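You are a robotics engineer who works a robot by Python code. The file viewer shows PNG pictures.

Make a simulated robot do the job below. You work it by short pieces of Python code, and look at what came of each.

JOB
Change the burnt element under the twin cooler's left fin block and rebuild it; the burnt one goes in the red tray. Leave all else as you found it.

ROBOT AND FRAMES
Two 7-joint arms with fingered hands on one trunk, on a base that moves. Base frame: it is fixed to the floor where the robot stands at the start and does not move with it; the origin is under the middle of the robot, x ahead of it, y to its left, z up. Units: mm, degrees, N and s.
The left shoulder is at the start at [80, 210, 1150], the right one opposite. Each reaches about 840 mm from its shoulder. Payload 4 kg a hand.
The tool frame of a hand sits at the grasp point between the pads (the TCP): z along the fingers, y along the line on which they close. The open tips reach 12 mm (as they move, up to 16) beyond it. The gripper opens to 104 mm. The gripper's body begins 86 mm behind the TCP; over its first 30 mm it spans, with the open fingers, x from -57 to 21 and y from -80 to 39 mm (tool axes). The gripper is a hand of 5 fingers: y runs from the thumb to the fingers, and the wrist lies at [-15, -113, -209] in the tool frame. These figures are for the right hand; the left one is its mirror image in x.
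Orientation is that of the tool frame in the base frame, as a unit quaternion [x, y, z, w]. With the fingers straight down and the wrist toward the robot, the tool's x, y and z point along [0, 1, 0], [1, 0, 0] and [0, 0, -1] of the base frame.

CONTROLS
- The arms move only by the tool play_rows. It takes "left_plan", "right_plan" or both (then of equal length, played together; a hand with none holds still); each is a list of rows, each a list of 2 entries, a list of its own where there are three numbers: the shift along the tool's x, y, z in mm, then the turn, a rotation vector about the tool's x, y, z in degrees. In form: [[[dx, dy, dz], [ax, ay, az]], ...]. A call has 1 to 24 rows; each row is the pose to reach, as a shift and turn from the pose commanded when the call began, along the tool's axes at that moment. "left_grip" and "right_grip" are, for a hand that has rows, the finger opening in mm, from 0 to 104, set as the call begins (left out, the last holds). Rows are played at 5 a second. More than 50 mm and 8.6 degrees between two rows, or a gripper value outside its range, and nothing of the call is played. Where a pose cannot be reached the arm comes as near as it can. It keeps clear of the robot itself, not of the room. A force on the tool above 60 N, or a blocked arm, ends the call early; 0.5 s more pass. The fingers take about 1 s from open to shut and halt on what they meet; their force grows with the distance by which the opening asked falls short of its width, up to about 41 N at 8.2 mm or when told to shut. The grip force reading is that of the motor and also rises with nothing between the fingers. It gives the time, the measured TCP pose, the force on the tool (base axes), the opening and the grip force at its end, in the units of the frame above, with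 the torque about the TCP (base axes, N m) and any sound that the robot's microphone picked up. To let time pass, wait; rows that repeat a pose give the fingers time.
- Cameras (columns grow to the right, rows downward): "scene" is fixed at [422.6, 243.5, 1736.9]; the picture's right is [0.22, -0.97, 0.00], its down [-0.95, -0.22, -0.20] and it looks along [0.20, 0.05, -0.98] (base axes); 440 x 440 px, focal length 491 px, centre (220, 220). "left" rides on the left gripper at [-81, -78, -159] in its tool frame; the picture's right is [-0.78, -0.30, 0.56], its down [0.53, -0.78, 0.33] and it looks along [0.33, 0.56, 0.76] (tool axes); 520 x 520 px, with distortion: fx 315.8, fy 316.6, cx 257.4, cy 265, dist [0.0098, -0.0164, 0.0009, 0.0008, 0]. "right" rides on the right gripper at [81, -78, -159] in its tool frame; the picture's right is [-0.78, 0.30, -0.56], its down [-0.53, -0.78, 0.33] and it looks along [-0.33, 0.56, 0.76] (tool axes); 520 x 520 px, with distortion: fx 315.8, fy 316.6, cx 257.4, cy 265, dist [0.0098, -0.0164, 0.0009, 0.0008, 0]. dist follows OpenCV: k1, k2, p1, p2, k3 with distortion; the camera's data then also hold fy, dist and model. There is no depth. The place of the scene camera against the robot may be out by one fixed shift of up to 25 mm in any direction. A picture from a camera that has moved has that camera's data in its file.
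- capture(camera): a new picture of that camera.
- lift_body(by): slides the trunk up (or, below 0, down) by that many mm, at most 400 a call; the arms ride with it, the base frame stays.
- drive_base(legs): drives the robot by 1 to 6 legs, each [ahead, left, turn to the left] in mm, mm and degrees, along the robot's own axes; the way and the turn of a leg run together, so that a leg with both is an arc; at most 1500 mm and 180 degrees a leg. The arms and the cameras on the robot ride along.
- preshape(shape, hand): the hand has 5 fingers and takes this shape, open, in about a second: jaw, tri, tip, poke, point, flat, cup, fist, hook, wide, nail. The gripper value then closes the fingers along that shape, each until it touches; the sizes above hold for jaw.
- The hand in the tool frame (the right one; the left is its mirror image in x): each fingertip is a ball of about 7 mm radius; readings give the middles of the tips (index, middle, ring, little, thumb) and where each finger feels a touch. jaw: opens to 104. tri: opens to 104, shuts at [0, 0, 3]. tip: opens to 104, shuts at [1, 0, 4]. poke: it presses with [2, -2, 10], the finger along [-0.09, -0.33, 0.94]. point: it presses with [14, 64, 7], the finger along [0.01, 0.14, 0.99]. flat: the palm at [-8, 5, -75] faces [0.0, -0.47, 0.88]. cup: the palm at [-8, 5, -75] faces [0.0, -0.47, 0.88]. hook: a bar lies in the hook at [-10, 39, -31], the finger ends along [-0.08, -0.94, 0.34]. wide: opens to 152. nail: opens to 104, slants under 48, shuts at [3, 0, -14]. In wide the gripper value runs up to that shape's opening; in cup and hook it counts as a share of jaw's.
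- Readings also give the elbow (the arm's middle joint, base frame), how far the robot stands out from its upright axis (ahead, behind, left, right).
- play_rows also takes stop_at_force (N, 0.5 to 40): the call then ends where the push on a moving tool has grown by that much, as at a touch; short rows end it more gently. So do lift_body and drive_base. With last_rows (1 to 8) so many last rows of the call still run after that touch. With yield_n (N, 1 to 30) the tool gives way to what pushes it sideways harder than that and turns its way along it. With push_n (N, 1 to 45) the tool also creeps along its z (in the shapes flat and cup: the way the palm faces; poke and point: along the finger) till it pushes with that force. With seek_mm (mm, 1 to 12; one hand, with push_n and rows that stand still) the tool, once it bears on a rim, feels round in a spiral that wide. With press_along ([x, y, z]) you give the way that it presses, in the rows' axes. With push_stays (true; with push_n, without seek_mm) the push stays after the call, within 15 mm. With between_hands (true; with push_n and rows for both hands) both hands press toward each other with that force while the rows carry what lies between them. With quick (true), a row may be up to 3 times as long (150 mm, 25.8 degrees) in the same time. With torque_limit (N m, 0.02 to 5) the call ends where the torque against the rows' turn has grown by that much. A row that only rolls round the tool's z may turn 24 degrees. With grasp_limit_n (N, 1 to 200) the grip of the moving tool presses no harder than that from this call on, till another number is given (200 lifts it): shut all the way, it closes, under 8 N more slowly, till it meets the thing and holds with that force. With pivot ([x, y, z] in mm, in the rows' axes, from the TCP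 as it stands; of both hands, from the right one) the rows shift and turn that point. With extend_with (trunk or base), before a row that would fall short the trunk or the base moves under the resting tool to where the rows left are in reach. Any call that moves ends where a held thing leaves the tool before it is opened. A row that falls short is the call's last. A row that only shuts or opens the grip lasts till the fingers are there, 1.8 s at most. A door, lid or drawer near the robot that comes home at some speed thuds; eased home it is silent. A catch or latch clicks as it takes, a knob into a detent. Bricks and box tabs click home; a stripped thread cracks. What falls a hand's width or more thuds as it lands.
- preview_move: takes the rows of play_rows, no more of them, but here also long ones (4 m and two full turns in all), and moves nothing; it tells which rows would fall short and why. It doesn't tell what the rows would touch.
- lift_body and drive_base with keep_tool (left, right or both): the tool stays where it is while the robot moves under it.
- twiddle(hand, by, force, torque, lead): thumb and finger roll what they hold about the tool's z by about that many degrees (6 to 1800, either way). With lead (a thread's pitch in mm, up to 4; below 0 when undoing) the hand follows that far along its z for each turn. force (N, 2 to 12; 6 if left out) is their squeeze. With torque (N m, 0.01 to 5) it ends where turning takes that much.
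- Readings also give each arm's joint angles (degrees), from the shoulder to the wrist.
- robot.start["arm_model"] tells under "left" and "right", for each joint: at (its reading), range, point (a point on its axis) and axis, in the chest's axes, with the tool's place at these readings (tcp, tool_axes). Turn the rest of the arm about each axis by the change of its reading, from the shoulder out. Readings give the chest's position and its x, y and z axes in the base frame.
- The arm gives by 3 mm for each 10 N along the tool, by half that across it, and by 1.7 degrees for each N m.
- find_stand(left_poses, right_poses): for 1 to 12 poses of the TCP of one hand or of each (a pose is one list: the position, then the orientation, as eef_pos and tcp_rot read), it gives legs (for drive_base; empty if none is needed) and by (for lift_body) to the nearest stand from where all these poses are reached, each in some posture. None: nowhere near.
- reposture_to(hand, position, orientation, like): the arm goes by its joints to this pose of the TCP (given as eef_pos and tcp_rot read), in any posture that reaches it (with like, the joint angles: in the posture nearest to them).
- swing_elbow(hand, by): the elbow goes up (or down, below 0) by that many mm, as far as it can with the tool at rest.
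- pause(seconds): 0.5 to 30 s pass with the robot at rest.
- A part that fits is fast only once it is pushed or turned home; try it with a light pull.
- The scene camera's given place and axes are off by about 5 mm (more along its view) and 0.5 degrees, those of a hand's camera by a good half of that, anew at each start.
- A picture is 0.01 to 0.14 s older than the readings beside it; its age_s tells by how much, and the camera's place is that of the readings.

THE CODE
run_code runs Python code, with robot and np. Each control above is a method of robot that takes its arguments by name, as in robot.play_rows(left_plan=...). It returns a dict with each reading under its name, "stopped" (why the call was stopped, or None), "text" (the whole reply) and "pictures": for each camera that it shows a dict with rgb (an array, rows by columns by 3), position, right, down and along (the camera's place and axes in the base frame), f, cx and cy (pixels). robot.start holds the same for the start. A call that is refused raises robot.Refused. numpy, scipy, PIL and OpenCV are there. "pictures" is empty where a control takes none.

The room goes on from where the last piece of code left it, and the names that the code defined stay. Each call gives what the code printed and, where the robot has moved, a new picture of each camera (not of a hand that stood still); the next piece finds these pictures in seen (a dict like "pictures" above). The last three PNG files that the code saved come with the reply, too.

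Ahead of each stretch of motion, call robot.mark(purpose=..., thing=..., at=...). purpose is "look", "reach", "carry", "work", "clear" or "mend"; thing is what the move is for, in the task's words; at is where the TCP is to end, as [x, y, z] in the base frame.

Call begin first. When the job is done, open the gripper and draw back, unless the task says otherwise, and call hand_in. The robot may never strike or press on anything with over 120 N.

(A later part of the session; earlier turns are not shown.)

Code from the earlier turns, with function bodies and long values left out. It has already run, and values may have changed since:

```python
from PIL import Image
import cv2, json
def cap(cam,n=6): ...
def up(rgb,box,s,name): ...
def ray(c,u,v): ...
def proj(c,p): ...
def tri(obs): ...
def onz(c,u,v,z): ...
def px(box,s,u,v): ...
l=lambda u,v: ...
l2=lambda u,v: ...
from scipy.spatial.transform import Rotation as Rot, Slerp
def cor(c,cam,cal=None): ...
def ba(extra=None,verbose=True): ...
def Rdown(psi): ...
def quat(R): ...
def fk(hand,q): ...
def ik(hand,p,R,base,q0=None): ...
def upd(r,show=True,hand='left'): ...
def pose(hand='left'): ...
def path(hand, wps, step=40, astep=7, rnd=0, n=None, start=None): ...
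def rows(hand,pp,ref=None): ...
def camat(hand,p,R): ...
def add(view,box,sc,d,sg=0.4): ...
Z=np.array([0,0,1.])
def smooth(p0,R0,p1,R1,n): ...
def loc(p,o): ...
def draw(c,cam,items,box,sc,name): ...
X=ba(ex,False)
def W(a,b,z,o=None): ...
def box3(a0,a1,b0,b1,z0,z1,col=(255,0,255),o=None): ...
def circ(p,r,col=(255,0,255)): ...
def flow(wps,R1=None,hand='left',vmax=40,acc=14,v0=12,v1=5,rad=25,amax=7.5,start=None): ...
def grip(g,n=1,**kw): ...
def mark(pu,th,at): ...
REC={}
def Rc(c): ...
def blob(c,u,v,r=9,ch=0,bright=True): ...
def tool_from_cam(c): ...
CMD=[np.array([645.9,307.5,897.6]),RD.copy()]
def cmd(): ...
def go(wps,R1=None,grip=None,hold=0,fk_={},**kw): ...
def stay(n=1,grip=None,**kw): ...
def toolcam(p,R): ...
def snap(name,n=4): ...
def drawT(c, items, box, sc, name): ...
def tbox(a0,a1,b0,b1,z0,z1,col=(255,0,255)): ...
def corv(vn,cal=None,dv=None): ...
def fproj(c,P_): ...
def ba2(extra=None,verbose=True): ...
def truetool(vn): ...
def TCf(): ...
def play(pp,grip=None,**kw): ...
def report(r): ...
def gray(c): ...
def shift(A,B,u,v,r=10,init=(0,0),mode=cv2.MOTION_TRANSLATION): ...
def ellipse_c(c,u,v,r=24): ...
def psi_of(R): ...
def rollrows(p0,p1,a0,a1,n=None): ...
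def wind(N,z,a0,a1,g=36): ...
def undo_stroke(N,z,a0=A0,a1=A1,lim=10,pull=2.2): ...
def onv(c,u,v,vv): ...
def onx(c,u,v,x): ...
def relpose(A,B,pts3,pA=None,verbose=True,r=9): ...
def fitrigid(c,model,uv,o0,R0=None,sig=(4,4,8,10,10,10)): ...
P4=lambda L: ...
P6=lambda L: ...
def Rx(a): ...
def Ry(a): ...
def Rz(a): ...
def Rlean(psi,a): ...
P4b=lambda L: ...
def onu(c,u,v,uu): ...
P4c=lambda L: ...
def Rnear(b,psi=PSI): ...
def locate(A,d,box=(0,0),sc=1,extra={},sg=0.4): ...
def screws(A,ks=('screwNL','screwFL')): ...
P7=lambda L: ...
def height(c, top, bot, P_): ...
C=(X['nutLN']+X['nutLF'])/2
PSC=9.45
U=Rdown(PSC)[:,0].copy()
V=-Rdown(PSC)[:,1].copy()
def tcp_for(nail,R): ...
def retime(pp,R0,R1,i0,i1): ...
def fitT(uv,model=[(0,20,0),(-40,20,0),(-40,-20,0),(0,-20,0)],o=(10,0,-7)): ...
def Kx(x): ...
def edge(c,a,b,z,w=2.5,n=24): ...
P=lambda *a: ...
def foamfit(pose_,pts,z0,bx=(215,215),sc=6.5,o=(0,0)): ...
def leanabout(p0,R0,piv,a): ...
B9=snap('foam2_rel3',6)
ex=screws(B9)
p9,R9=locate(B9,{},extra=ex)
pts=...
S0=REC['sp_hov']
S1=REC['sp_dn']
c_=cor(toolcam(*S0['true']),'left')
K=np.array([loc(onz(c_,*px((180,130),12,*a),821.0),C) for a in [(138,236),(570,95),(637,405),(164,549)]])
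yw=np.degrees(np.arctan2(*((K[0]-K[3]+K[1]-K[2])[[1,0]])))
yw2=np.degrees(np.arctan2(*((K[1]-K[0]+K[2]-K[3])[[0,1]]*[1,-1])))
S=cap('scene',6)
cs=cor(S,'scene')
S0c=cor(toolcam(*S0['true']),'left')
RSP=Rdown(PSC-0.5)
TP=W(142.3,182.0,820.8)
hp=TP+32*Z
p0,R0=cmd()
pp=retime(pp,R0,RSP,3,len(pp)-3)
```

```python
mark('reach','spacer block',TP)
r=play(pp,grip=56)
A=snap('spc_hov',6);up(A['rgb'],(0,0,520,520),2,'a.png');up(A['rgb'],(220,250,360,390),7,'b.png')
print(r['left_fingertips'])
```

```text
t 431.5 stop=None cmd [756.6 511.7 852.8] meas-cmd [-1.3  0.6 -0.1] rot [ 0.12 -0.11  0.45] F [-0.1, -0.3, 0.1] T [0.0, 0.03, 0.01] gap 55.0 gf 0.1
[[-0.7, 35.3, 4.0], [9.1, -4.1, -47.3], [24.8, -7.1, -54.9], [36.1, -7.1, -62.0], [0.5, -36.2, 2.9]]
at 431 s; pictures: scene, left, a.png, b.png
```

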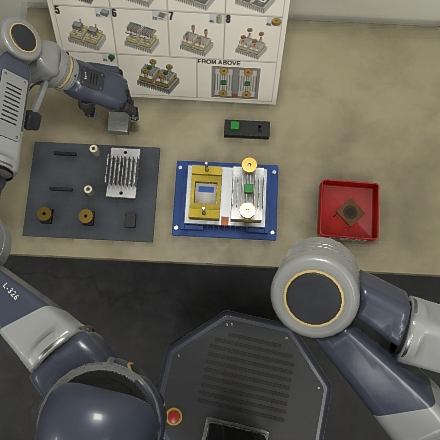

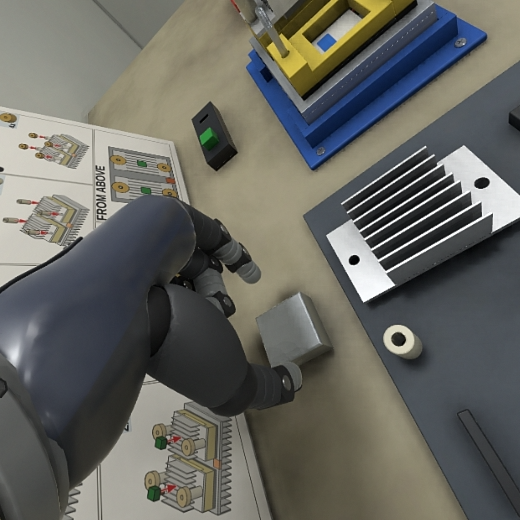

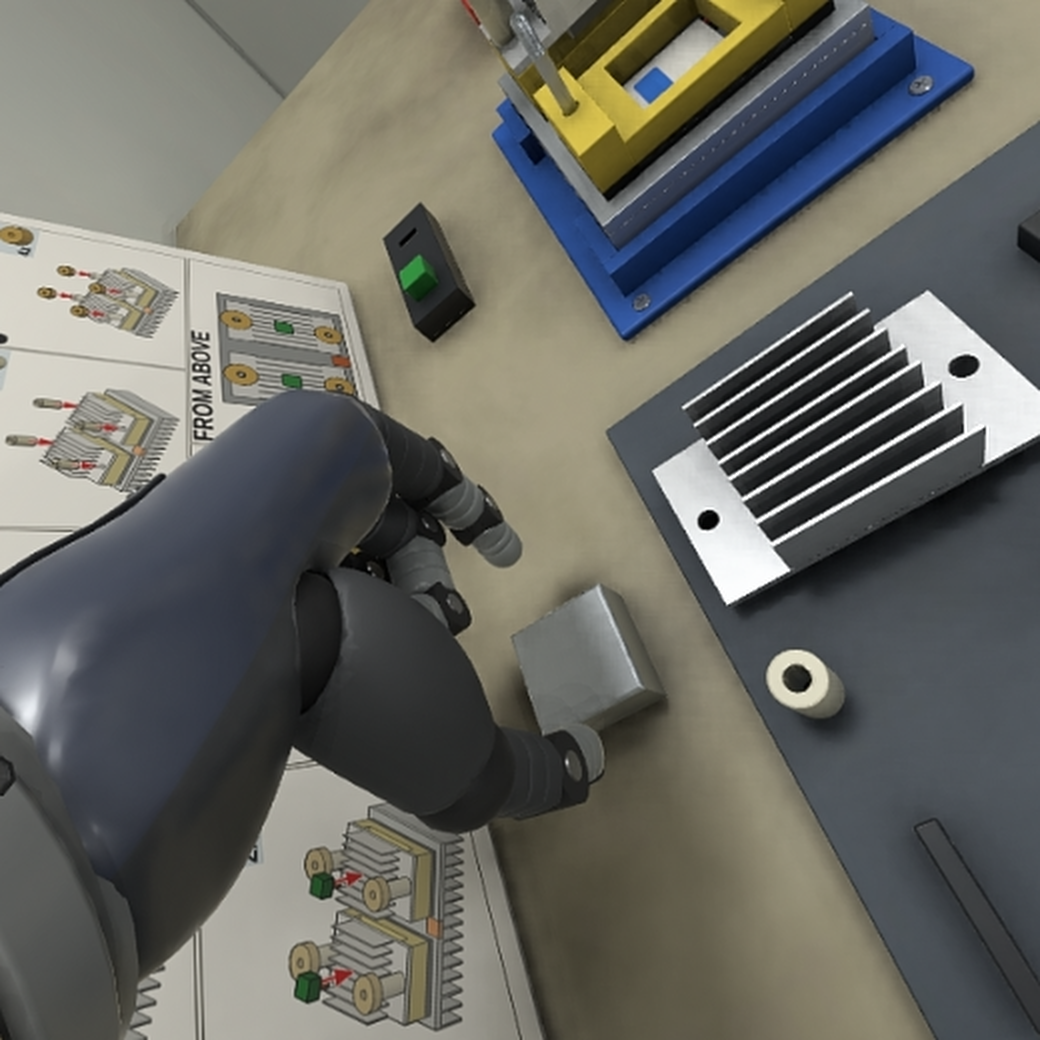

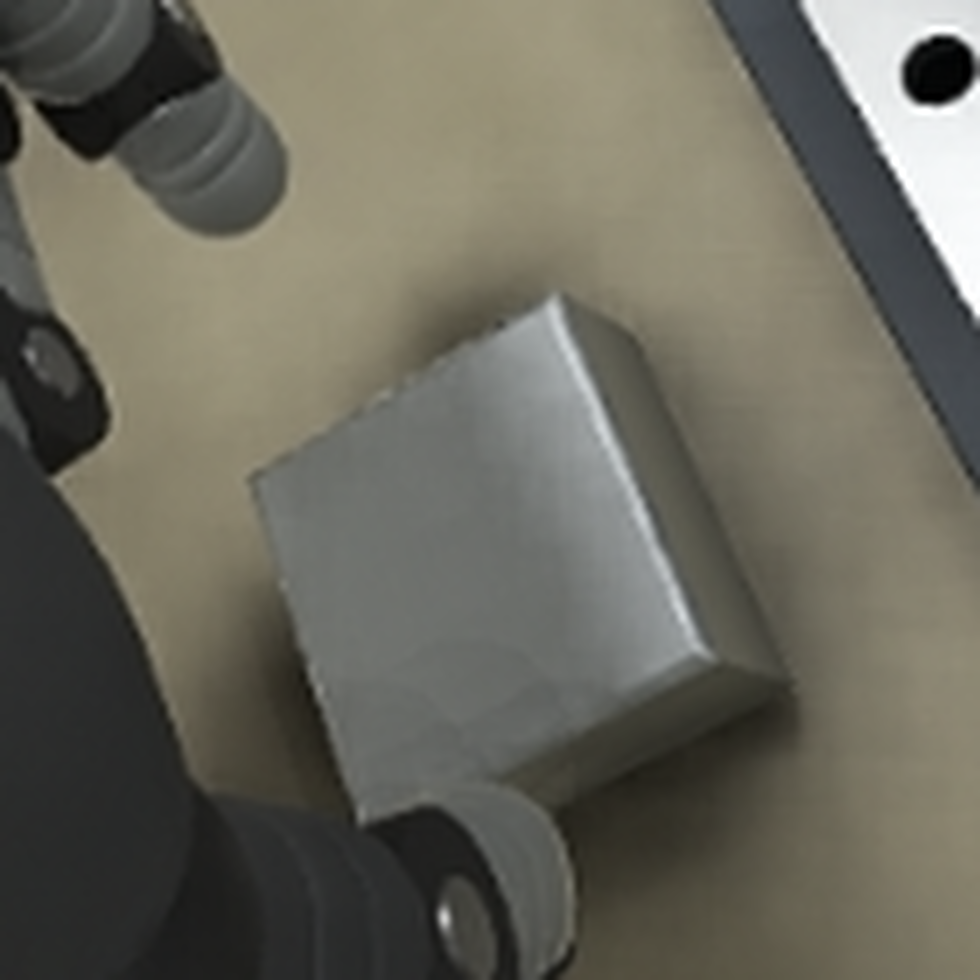

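```python
ex=screws(A)
pA,RA=locate(A,dict(matFR=(607,432)),(0,0),2,extra=ex)
ca=cor(toolcam(pA,RA),'left');c0s=cor(toolcam(*S0['true']),'left')
for nm,a,b in [('FR',(247,479),(570,95)),('NR',(558,292),(637,405)),('NL',(712,657),(164,549)),('NLb',(797,686),(240,712)),('NRb',(640,338),(697,572))]:
    t=tri([(ca,*px((220,250),7,*a)),(c0s,*px((180,130),12,*b))]);print(nm,loc(t[0],C),t[1],loc(onz(ca,*px((220,250),7,*a),821 if len(nm)==2 else 802),C))
h1=blob(A,482,183,r=11,bright=False);h2=blob(A,354,260,r=9,bright=False)
for z in (818,819,820): 
    a,b=onz(ca,*h1,z),onz(ca,*h2,z);print(z,loc(a,C),loc(b,C),round(np.linalg.norm(a-b),2))
print('holeN tri',loc(tri([(ca,*h1),(c0s,*px((150,170),4,423,422))])[0],C))
Af=REC['foam2_hov'];cf=cor(toolcam(*Af['true']),'left')
t=tri([(ca,*blob(A,398.5,339,r=9,bright=False)),(cf,*blob(Af,239.5,277,r=5,bright=False))]);print('slF',loc(t[0],C),t[1],loc(onz(ca,398.3,338.8,833),C))
```

```text
rms 0.40 true [140.4 181.8 854.1] true-cmd [-1.85 -0.51  1.26] [ 0.14 -0.15  0.34]
FR [163.4 161.6 820.5] [0.3, 0.3] [163.4 161.5 821. ]
NR [124.  161.6 819.7] [0.3, 0.3] [123.7 162.  821. ]
NL [124.5 201.  820. ] [0.5, 0.5] [124.6 200.9 821. ]
NLb [123.8 201.7 802.4] [0.4, 0.4] [124.2 201.2 802. ]
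NRb [123.7 161.9 801.9] [0.0, 0.0] [123.7 161.9 802. ]
818 [-3.000e-01  1.625e+02  8.180e+02] [ 81.7 161.7 818. ] 81.97
819 [1.000e-01 1.631e+02 8.190e+02] [ 81.6 162.2 819. ] 81.46
820 [4.000e-01 1.635e+02 8.200e+02] [ 81.5 162.7 820. ] 81.07
holeN tri [-5.000e-01  1.627e+02  8.177e+02]
slF [ 81.9 220.3 830. ] [0.1, 0.1] [ 81.6 221.1 833. ]
at 431 s; pictures: none, as the robot has not moved
```

```python
CMD[0],CMD[1]=pA.copy(),RA.copy()
RSP=Rdown(PSC-0.3)
TP=W(143.8,181.9,820.5)
mark('reach','spacer block',TP)
r=play([(TP+d*Z+(pA-TP)*[1,1,0]*k,RSP) for d,k in ((27,.5),(18,.1),(10,0),(4,0),(0,0))])
B=snap('spc_open',4)
r=stay(6,grip=0,grasp_limit_n=10)
print(r['left_fingertips'],r.get('left_touch'))
B2=snap('spc_grip',6)
im=np.hstack([cv2.resize(c['rgb'][230:400,200:350],None,fx=5.5,fy=5.5,interpolation=cv2.INTER_LANCZOS4) for c in [B,B2]]);Image.fromarray(im).save('a.png')
```

```text
t 433.0 stop=None cmd [758.1 511.9 820.5] meas-cmd [ 1.5  2.2 -2.4] rot [ 0.11  0.01 -0.43] F [0.3, 0.2, 0.2] T [0.02, 0.02, 0.02] gap 55.0 gf 0.1
t 435.3 stop=None cmd [758.1 511.9 820.5] meas-cmd [ 1.5  2.3 -2.5] rot [ 0.11  0.01 -0.43] F [-0.2, -0.22, 0.19] T [-0.01, 0.01, 0.0] gap 34.5 gf 9.9
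    {'left_touch': [[0.1, 19.7, 4.1], None, None, None, [-0.2, -20.7, 3.1]]}
[[0.1, 22.2, 3.6], [9.0, -3.1, -56.9], [25.5, -6.0, -65.1], [36.8, -6.2, -69.8], [0.6, -27.5, 3.3]] [[0.1, 19.7, 4.1], None, None, None, [-0.2, -20.7, 3.1]]
at 435 s; pictures: scene, left, a.png
```

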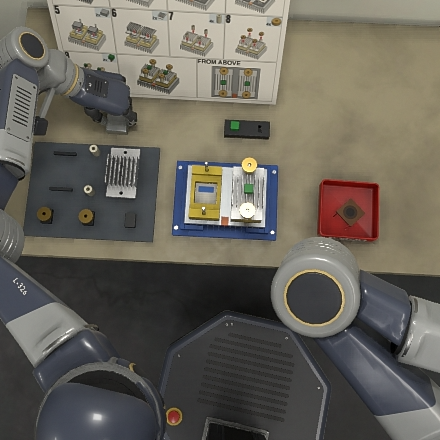

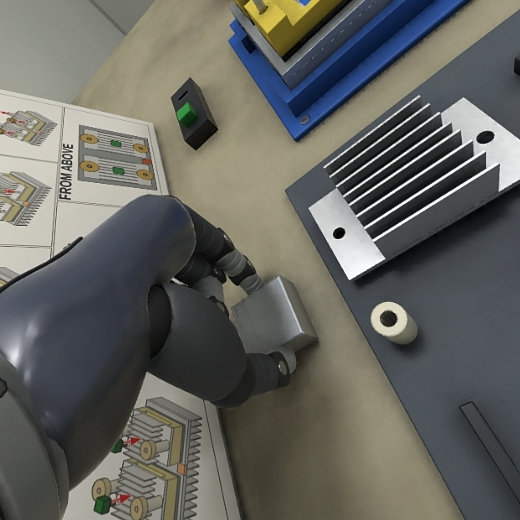

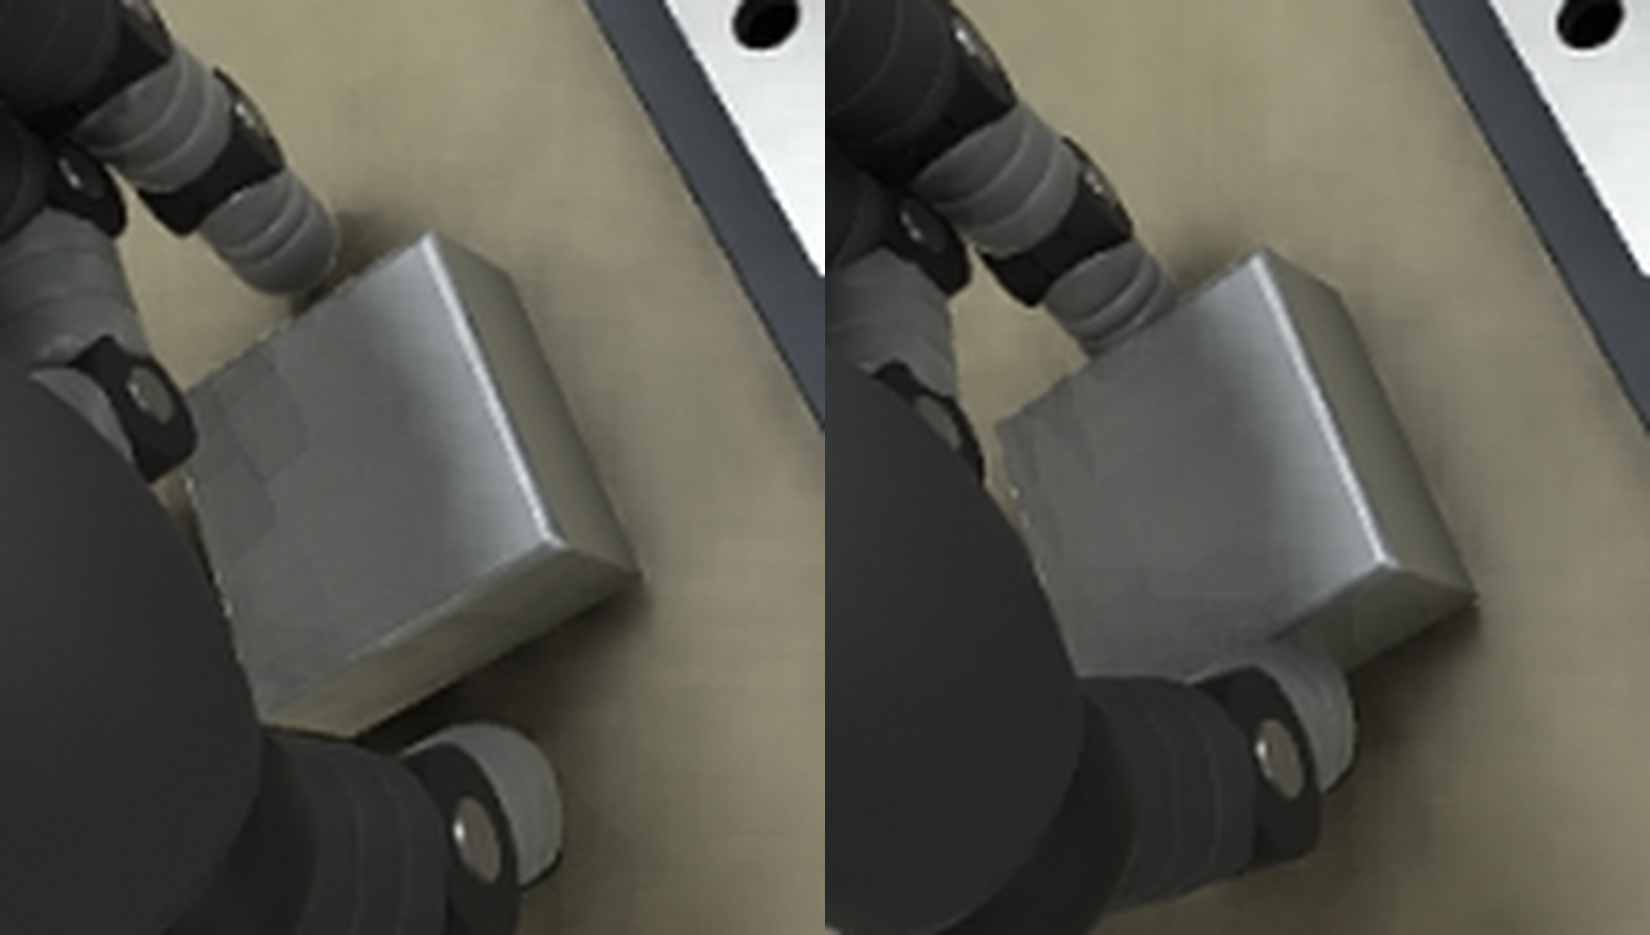

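```python
G=[X['screwFL'],X['matFR'],W(-0.3,162.5,818),W(81.7,161.7,818),W(81.6,221,833),X['holderL'],X['hsFL'],W(89.5,134,818),W(90,190,818)]
p2,R2=relpose(A,B2,G,A['true'])
c2=cor(toolcam(p2,R2),'left')
SP=dict(NR=((437,245),820.2),NL=((572,566),820.2),NLb=((651,596),802.2),NRb=((513,290),802.2),FR=((172,428),820.5))
SM={k:onz(c2,*px((200,230),5.5,*a),z) for k,(a,z) in SP.items()}
print({k:loc(v,C).tolist() for k,v in SM.items()})
SMT={k:(v-p2)@R2 for k,v in SM.items()}
p0=cmd()[0]
mark('carry','spacer block',W(0,0,863))
r=play([(p0+d*Z,RSP) for d in (1.5,4,8,14)])
print(r['left_fingertips'],r.get('left_touch'))
B3=snap('spc_up',4)
print([shift(B2,B3,*px((200,230),5.5,*a),r=4) for a in [(555,550),(437,262)]])
up(B3['rgb'],(200,230,350,400),5.5,'a.png')
```

```text
n 8 rms 0.26 true [758.4 514.1 820.8] [144.4 184.1 820.8] true-cmd [0.22 2.25 0.31] [ 0.66  0.41 -0.28]
{'NR': [124.3, 163.9, 820.2], 'NL': [124.8, 203.4, 820.2], 'NLb': [124.4, 204.0, 802.2], 'NRb': [124.2, 164.0, 802.2], 'FR': [163.9, 165.0, 820.5]}
t 436.6 stop=None cmd [758.1 511.9 834.5] meas-cmd [ 2.   0.8 -1.6] rot [ 0.11  0.01 -0.43] F [-0.1, 0.4, -0.8] T [-0.05, 0.01, 0.01] gap 34.5 gf 9.9
    {'left_touch': [[0.4, 18.5, 4.3], None, None, None, [-0.8, -21.6, 3.0]]}
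[[0.1, 22.2, 3.6], [8.8, -2.4, -59.2], [25.0, -5.4, -66.1], [36.1, -5.1, -70.8], [0.6, -27.5, 3.3]] [[0.4, 18.5, 4.3], None, None, None, [-0.8, -21.6, 3.0]]
[(array([-0.09310913, -0.07110596]), 0.9938390828398191), (array([0.02999878, 0.30532837]), 0.9566960230296342)]
at 437 s; pictures: scene, left, a.png
```

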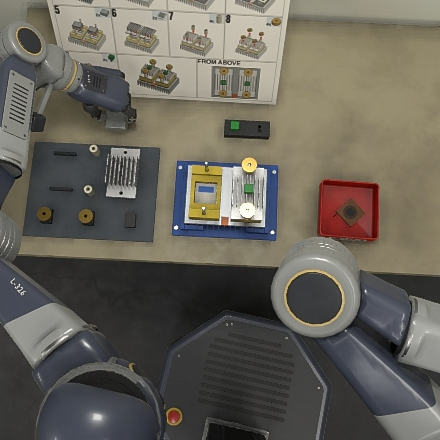

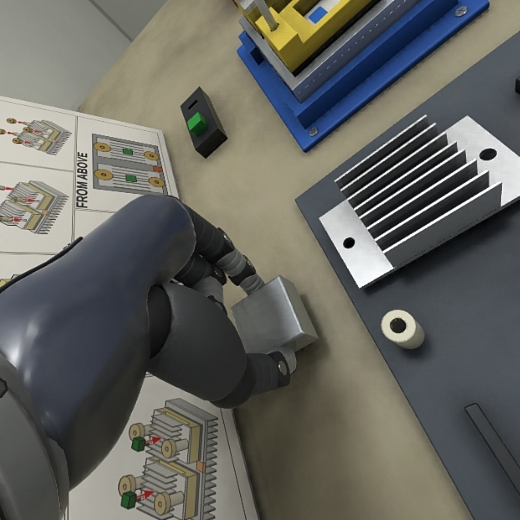

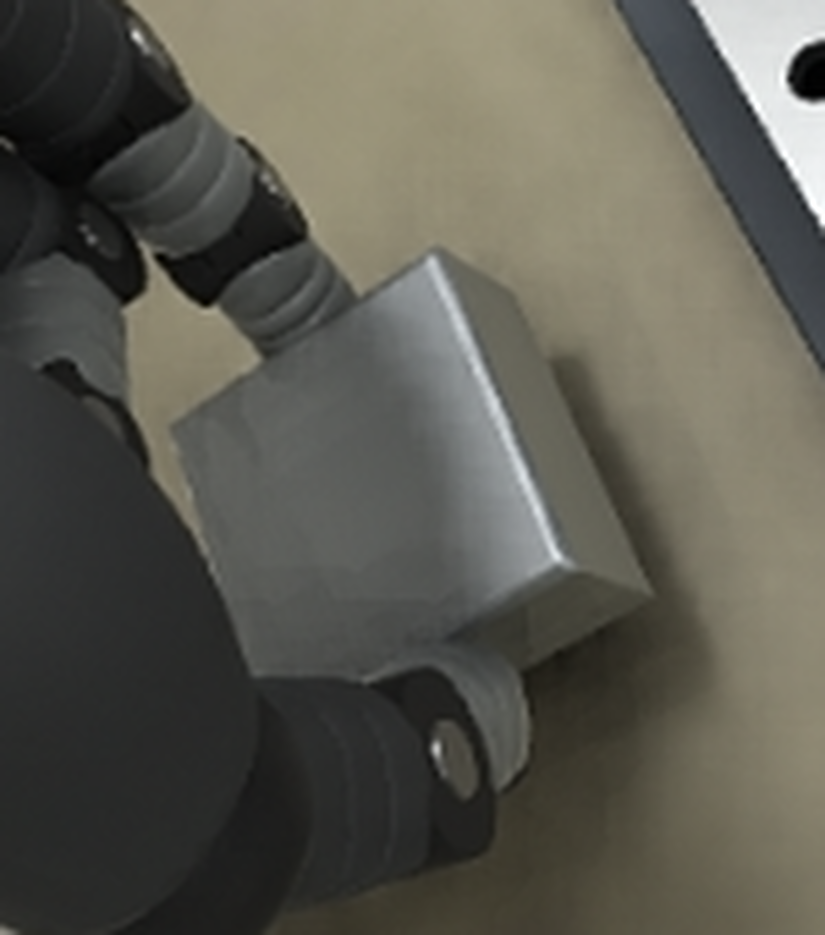

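```python
CMD[0]=CMD[0]+np.array([0.3,1.0,0.2])
RW=Rdown(PSC-0.5)
p0=cmd()[0];hv=W(0.3,-0.5,876.5)
pp=flow([p0+45*Z,W(10,100,888),W(0.3,-0.5,888),hv],RW,start=cmd(),vmax=34,acc=11,v0=9,v1=4,rad=16)
print([loc(a[0],C).tolist() for a in pp])
r=play(pp)
print(r['left_fingertips'],r.get('left_touch'))
B4=snap('spc_over',8)
up(B4['rgb'],(200,220,380,400),5.5,'a.png')
```

```text
[[144.3, 182.8, 848.4], [142.1, 181.5, 871.5], [121.4, 168.7, 881.0], [96.0, 153.0, 882.7], [68.2, 135.9, 884.4], [40.5, 118.8, 886.1], [17.0, 102.1, 887.6], [8.1, 77.0, 888.0], [5.0, 48.1, 888.0], [2.2, 19.2, 888.0], [0.4, 0.8, 885.0], [0.3, -0.5, 876.5]]
t 439.4 stop=None cmd [646.5 308.4 876.5] meas-cmd [ 1.3 -0.6 -1.9] rot [ 0.23  0.02 -0.23] F [-0.8, -0.9, -2.0] T [-0.02, 0.0, 0.0] gap 34.1 gf 10.0
    {'left_touch': [[-0.2, 19.2, 4.2], None, None, None, [0.2, -20.7, 2.6]]}
[[0.1, 22.2, 3.6], [8.8, -2.4, -59.2], [25.0, -4.4, -65.3], [36.1, -5.1, -70.8], [0.6, -27.5, 3.3]] [[-0.2, 19.2, 4.2], None, None, None, [0.2, -20.7, 2.6]]
at 439 s; pictures: scene, left, a.png
```

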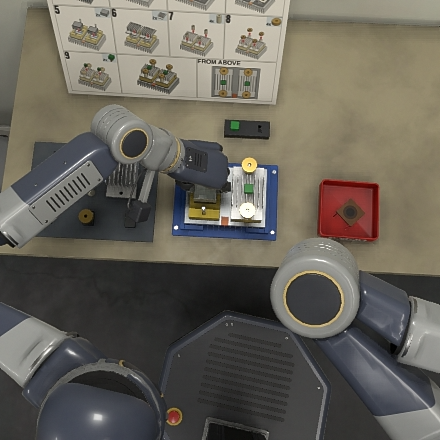

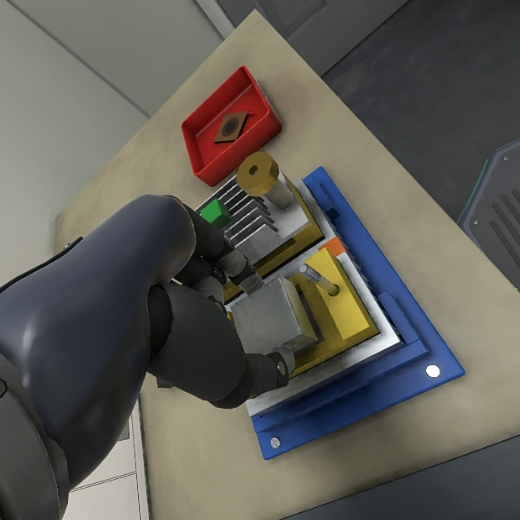

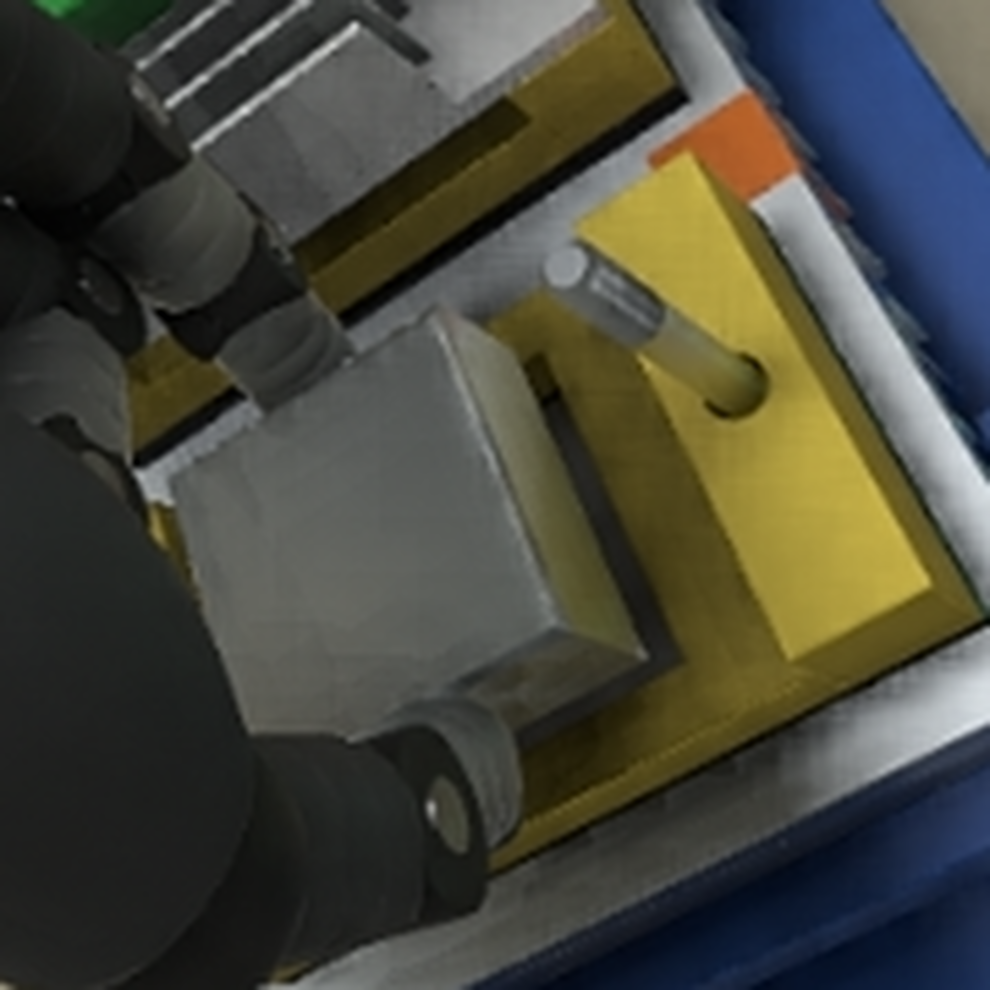

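```python
bx=(200,220)
ex=screws(B4);ex['nutRN']=blob(B4,253.5,169.5,r=5,bright=False);ex['studN']=px(bx,5.5,566,268)
p4,R4=locate(B4,{},extra=ex)
c4=cor(toolcam(p4,R4),'left');c_cur=c4
P=lambda *a:px(bx,5.5,*a)
zb=p4[2]-18.6
print('window',[loc(onz(c4,*P(*a),852.2),C) for a in [(541,352),(684,662)]])
print('spacer b',[loc(onz(c4,*P(*a),zb),C) for a in [(513,349),(648,656)]],'top',[loc(onz(c4,*P(*a),p4[2]-0.6),C) for a in [(437,302),(568,626),(172,482)]])
def edge2(c,a,b,z,w=1.5,ch=(1,1,-2),n=20):
    g=(c['rgb'].astype(np.float32)*np.array(ch,np.float32)).sum(2);d=dict(c);d['rgb']=np.dstack([g]*3);return edge(d,a,b,z,w,n)
for nm,a,b,z,ch in [('win near a',(570,410),(600,475),852.2,(1,1,-2)),('win near b',(640,565),(678,648),852.2,(1,1,-2)),('win left',(560,728),(670,670),852.2,(1,1,-2)),('sp near a',(535,398),(570,478),zb,(1,1,1)),('sp near b',(600,548),(640,638),zb,(1,1,1)),('sp left',(540,716),(630,668),zb,(1,1,1)),('sp top right a',(190,472),(250,432),p4[2]-0.3,(1,1,1)),('foam end left',(810,648),(915,592),860.8,(1,1,1)),('foam end inner',(680,440),(780,645),860.8,(1,1,1))]:
    E=edge2(B4,P(*a),P(*b),z,ch=ch);print(nm,E.mean(0).round(2),E[:5].mean(0).round(2),E[-5:].mean(0).round(2))
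pts=dict(a=(689,152),b=(577,226),c=(788,660),d=(931,584),f=(983,614),wNR=(541,352),wNL=(684,662),h=(736,386))
foamfit((p4,R4),pts,840.3,bx=bx,sc=5.5)
```

```text
rms 0.08 true [ 1.000e+00 -5.000e-01  8.756e+02] true-cmd [ 0.73  0.1  -0.89] [ 0.16 -0.   -0.16]
window [array([-20.4, -20.5, 852.2]), array([-20.3,  20.6, 852.2])]
spacer b [array([-18.8, -20.3, 857. ]), array([-18.4,  19.7, 857. ])] top [array([-18.9, -20.5, 875. ]), array([-18. ,  19.2, 875. ]), array([ 20.7, -20.1, 875. ])]
win near a [-20.54  -7.41] [-20.55 -10.98] [-20.51  -3.87]
win near b [-20.42  13.92] [-20.49   9.88] [-20.33  17.91]
win left [-11.26  20.67] [-5.55 20.64] [-16.92  20.65]
sp near a [-18.68  -7.76] [-18.81 -12.07] [-18.63  -3.48]
sp near b [-18.28  12.15] [-18.27   7.79] [-18.2   16.46]
sp left [-10.16  19.87] [-5.52 19.79] [-14.76  19.9 ]
sp top right a [ 13.39 -20.64] [ 17.09 -20.7 ] [  9.71 -20.63]
foam end left [-41.13  28.25] [-36.5   28.21] [-45.72  28.29]
foam end inner [-32.91  14.6 ] [-33.11   4.93] [-32.76  24.03]
[-0.24  0.09 -0.84  0.33  1.3  -0.8 ] 0.37 holes [-4.120e+01  7.000e-01  8.404e+02] [ 4.070e+01 -5.000e-01  8.385e+02]
[ 0.75 -1.   -1.57 -0.43 -0.67 -0.36] 0.3 holes [-4.020e+01 -7.000e-01  8.382e+02] [ 41.7  -1.3 839.2]
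at 439 s; pictures: none, as the robot has not moved
```

```python
CMD[0]=p4.copy()
RW2=Rot.from_rotvec(Z*np.radians(0.65)).as_matrix()@cmd()[1]
g=(p4-1.35*U+0.3*V)*[1,1,0]
mark('carry','spacer block',g+863*Z)
r=play([(g+z*Z,RW2) for z in (875,874,872.8,871.6,870.4,869,867,865,863.8,862.8)],stop_at_force=2)
print(r['left_fingertips'],r.get('left_touch'))
B5=snap('spc_in',6)
up(B5['rgb'],(200,220,380,400),5.5,'a.png')
```

```text
planned end [645.9 308.5 862.8]
t 441.8 stop=stopped in row 9 (left hand): the force on the tool changed by as much as was asked; the commanded pose now lies on the row's line, as far along as the tool got cmd [645.9 308.5 865.4] meas-cmd [-1.  -0.1  0. ] rot [ 0.11  0.01 -0.31] F [1.0, 0.3, 0.0] T [0.0, -0.03, 0.04] gap 34.0 gf 9.1
    {'left_touch': [[0.2, 19.0, 4.2], None, None, None, [-0.2, -21.6, 3.1]]}
[[0.1, 22.2, 3.6], [8.8, -2.4, -59.2], [25.0, -4.4, -65.3], [36.1, -5.1, -70.8], [0.6, -27.5, 3.3]] [[0.2, 19.0, 4.2], None, None, None, [-0.2, -21.6, 3.1]]
at 442 s; pictures: scene, left, a.png
```

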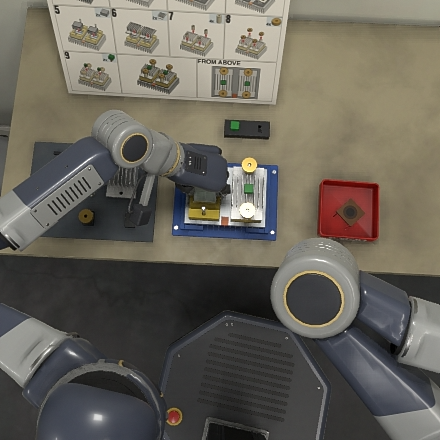

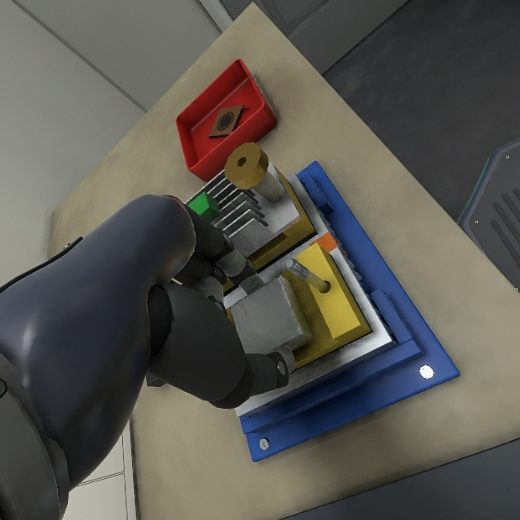

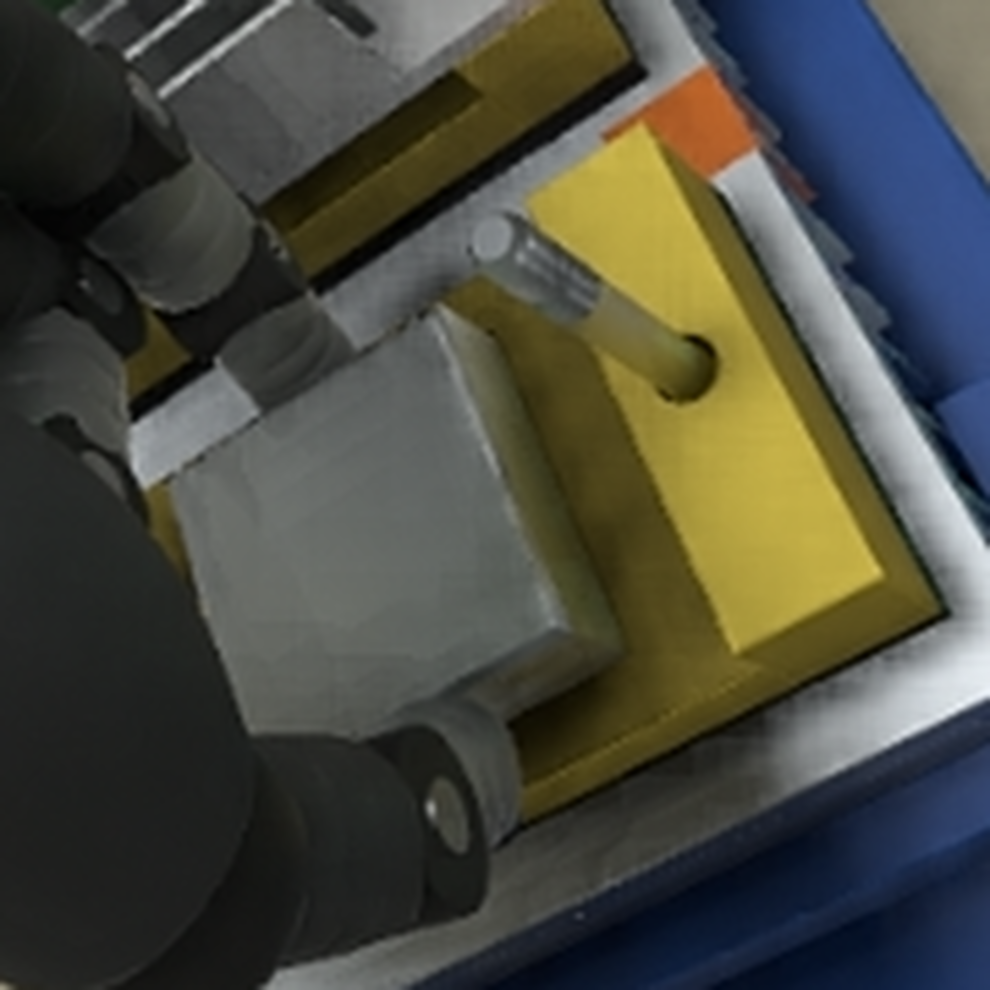

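```python
r=play([(g+z*Z,RW2) for z in (864.4,863.4,862.4,861.6)],stop_at_force=2.5)
print(r['left_fingertips'],r.get('left_touch'))
B6=snap('spc_in2',6)
ex=screws(B6);ex['nutRN']=blob(B6,240,159.5,r=5,bright=False)
p6,R6=locate(B6,{},extra=ex)
print([shift(B5,B6,*px(bx,5.5,*a),r=4) for a in [(555,620),(437,312)]])
up(B6['rgb'],(200,220,380,400),5.5,'a.png')
```

```text
planned end [645.9 308.5 861.6]
t 442.9 stop=stopped in row 3 (left hand): the force on the tool changed by as much as was asked; the commanded pose now lies on the row's line, as far along as the tool got cmd [645.9 308.5 865.4] meas-cmd [-1.4 -0.1  0. ] rot [ 0.11  0.01 -0.31] F [1.0, -0.5, -1.1] T [0.02, -0.02, 0.01] gap 34.2 gf 10.0
    {'left_touch': [[0.3, 18.6, 4.2], None, None, None, [-0.1, -21.5, 2.5]]}
[[0.5, 22.8, 3.8], [8.8, -2.4, -59.2], [25.0, -4.4, -65.3], [36.1, -5.1, -70.8], [0.6, -27.5, 3.3]] [[0.3, 18.6, 4.2], None, None, None, [-0.1, -21.5, 2.5]]
rms 0.12 true [-1.300e+00  1.000e-01  8.651e+02] true-cmd [-1.01  0.15 -0.28] [ 0.09  0.01 -0.22]
[(array([0.13537598, 0.42346191]), 0.9898403637465739), (array([0.08166504, 0.3208313 ]), 0.9921432464870821)]
at 443 s; pictures: scene, a.png
```

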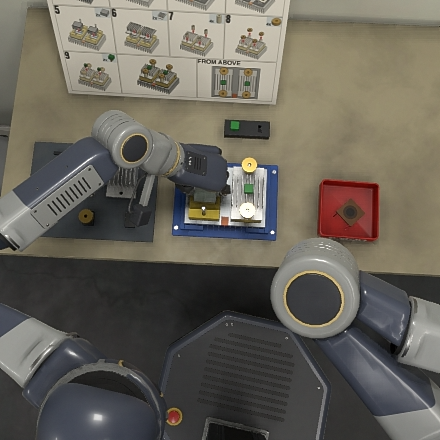

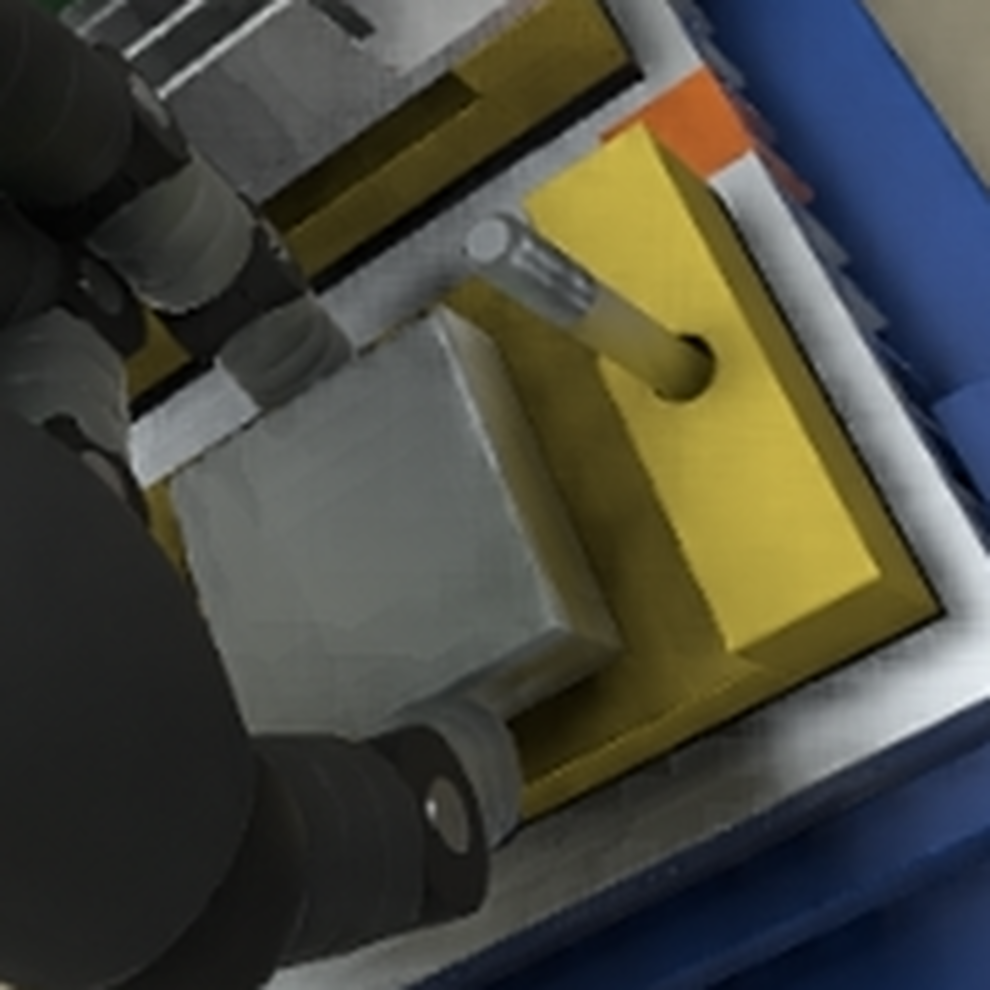

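```python
CMD[0]=p6.copy();p0=cmd()[0]
mark('clear','spacer block',p0+25*Z+4*V)
r=play([(p0+0.3*U,RW2)]*3+[(p0+d*Z+k*V+0.5*U,RW2) for d,k in ((3,0.5),(10,2),(19,4))],grip=42)
B7=snap('spc_rel',6)
up(B7['rgb'],(200,220,380,400),5.5,'a.png')
```

```text
t 445.2 stop=None cmd [644.7 312.7 884.1] meas-cmd [0.7 0.6 0.5] rot [ 0.23  0.02 -0.2 ] F [0.2, -0.2, -0.2] T [0.02, 0.0, 0.01] gap 42.0 gf 0.1
at 445 s; pictures: scene, left, a.png
```

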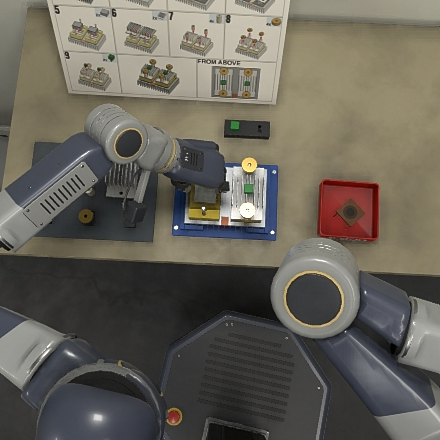

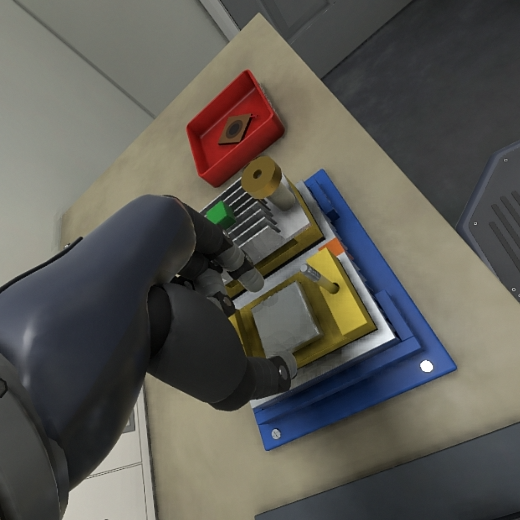

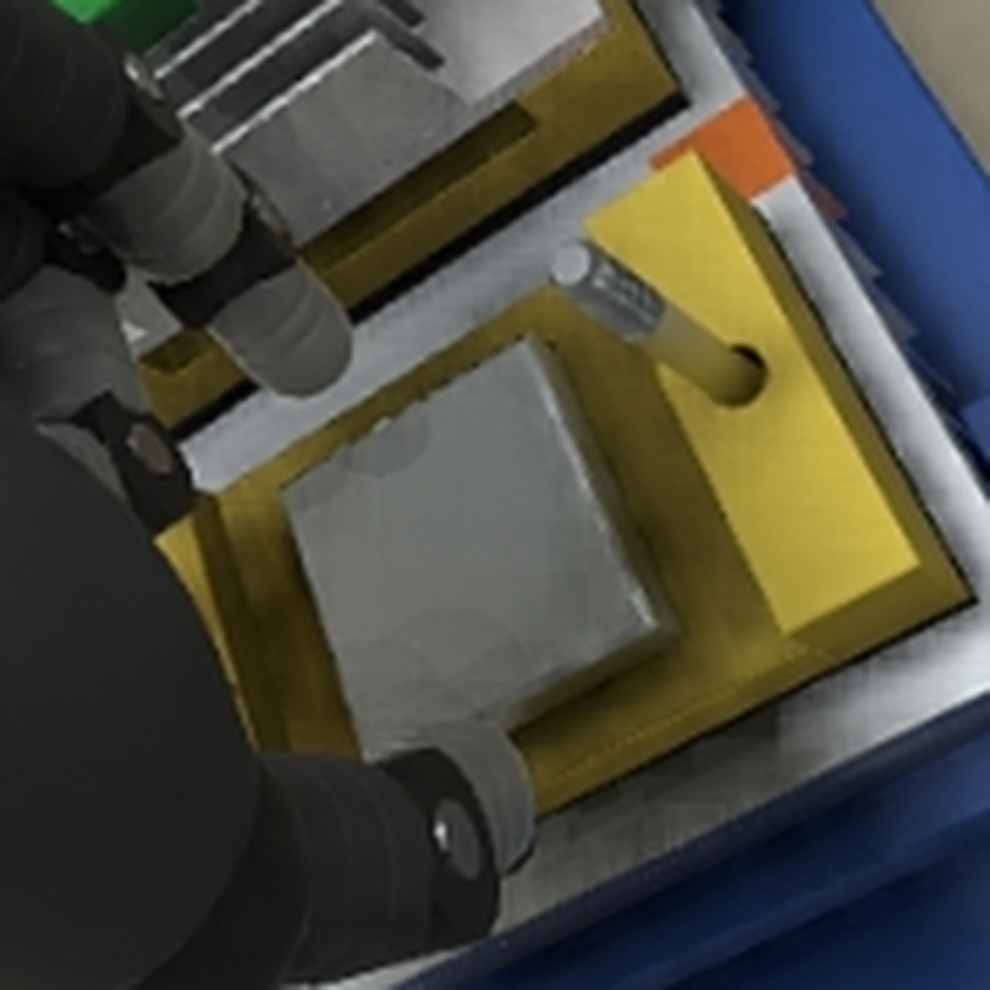

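```python
ex=screws(B7);ex['nutRN']=blob(B7,257.3,173.3,r=5,bright=False);ex['studN']=px(bx,5.5,570,264)
p7,R7=locate(B7,{},extra=ex)
c7=cor(toolcam(p7,R7),'left')
for z in (859.6,861,863): print(z,[loc(onz(c7,*P(*a),z),C)[:2].tolist() for a in [(279,494),(527,332),(656,624)]])
pts=dict(a=(695,151),b=(583,221),c=(787,634),d=(920,564),f=(975,597),h=(739,377))
foamfit((p7,R7),pts,840.3,bx=bx,sc=5.5)
print([loc(onz(c7,*P(*pts[k]),860.7),C)[:2].tolist() for k in 'abcdh'])
up(REC['sp_hover']['rgb'],(200,220,380,400),5.5,'a.png')
print(loc(REC['sp_hover']['cmd'][0],C))
im=np.hstack([cv2.resize(REC[k]['rgb'],None,fx=1.6,fy=1.6,interpolation=cv2.INTER_LANCZOS4) for k in ['fin_grip','fin_up']]);Image.fromarray(im).save('b.png')
print(REC['fin_open']['tips'],REC['fin_grip']['tips'],REC['fin_up']['tips'],REC['fin_on_rails']['tips'])
```

```text
rms 0.11 true [-8.000e-01  4.900e+00  8.843e+02] true-cmd [-0.18  0.82  0.19] [ 0.15 -0.01 -0.22]
859.6 [[18.9, -18.8], [-21.0, -19.4], [-20.8, 20.3]]
861 [[18.1, -18.0], [-21.5, -18.6], [-21.2, 20.8]]
863 [[17.1, -17.0], [-22.1, -17.5], [-21.8, 21.5]]
[-1.48  1.01 -0.14  0.82  1.86 -0.65] 0.29 holes [-42.5   1.5 841.5] [3.950e+01 6.000e-01 8.388e+02]
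[-0.5  -0.41 -1.24 -0.34  0.03 -0.29] 0.16 holes [-4.150e+01 -2.000e-01  8.391e+02] [ 4.05e+01 -6.00e-01  8.39e+02]
[[-49.8, -27.3], [-33.8, -27.6], [-33.8, 28.3], [-49.4, 28.3], [-41.8, 0.6]]
[  1.4   4.6 920.3]
[[-9.2, 38.1, 3.7], [9.7, 36.7, 3.0], [24.6, -7.0, -55.2], [37.0, -8.1, -62.1], [0.4, -38.6, 3.0]] [[-9.2, 31.0, 4.2], [8.7, 30.5, 3.8], [24.0, -6.9, -61.1], [37.1, -5.7, -67.0], [0.3, -33.7, 2.9]] [[-9.2, 31.0, 4.2], [8.7, 30.5, 3.8], [24.6, -5.2, -64.6], [36.1, -6.1, -70.1], [0.3, -33.7, 2.9]] [[-7.5, 30.6, 3.9], [8.8, 30.9, 3.0], [25.0, -3.4, -65.5], [36.1, -6.1, -70.1], [0.3, -34.6, 2.4]]
at 445 s; pictures: a.png, b.png
```

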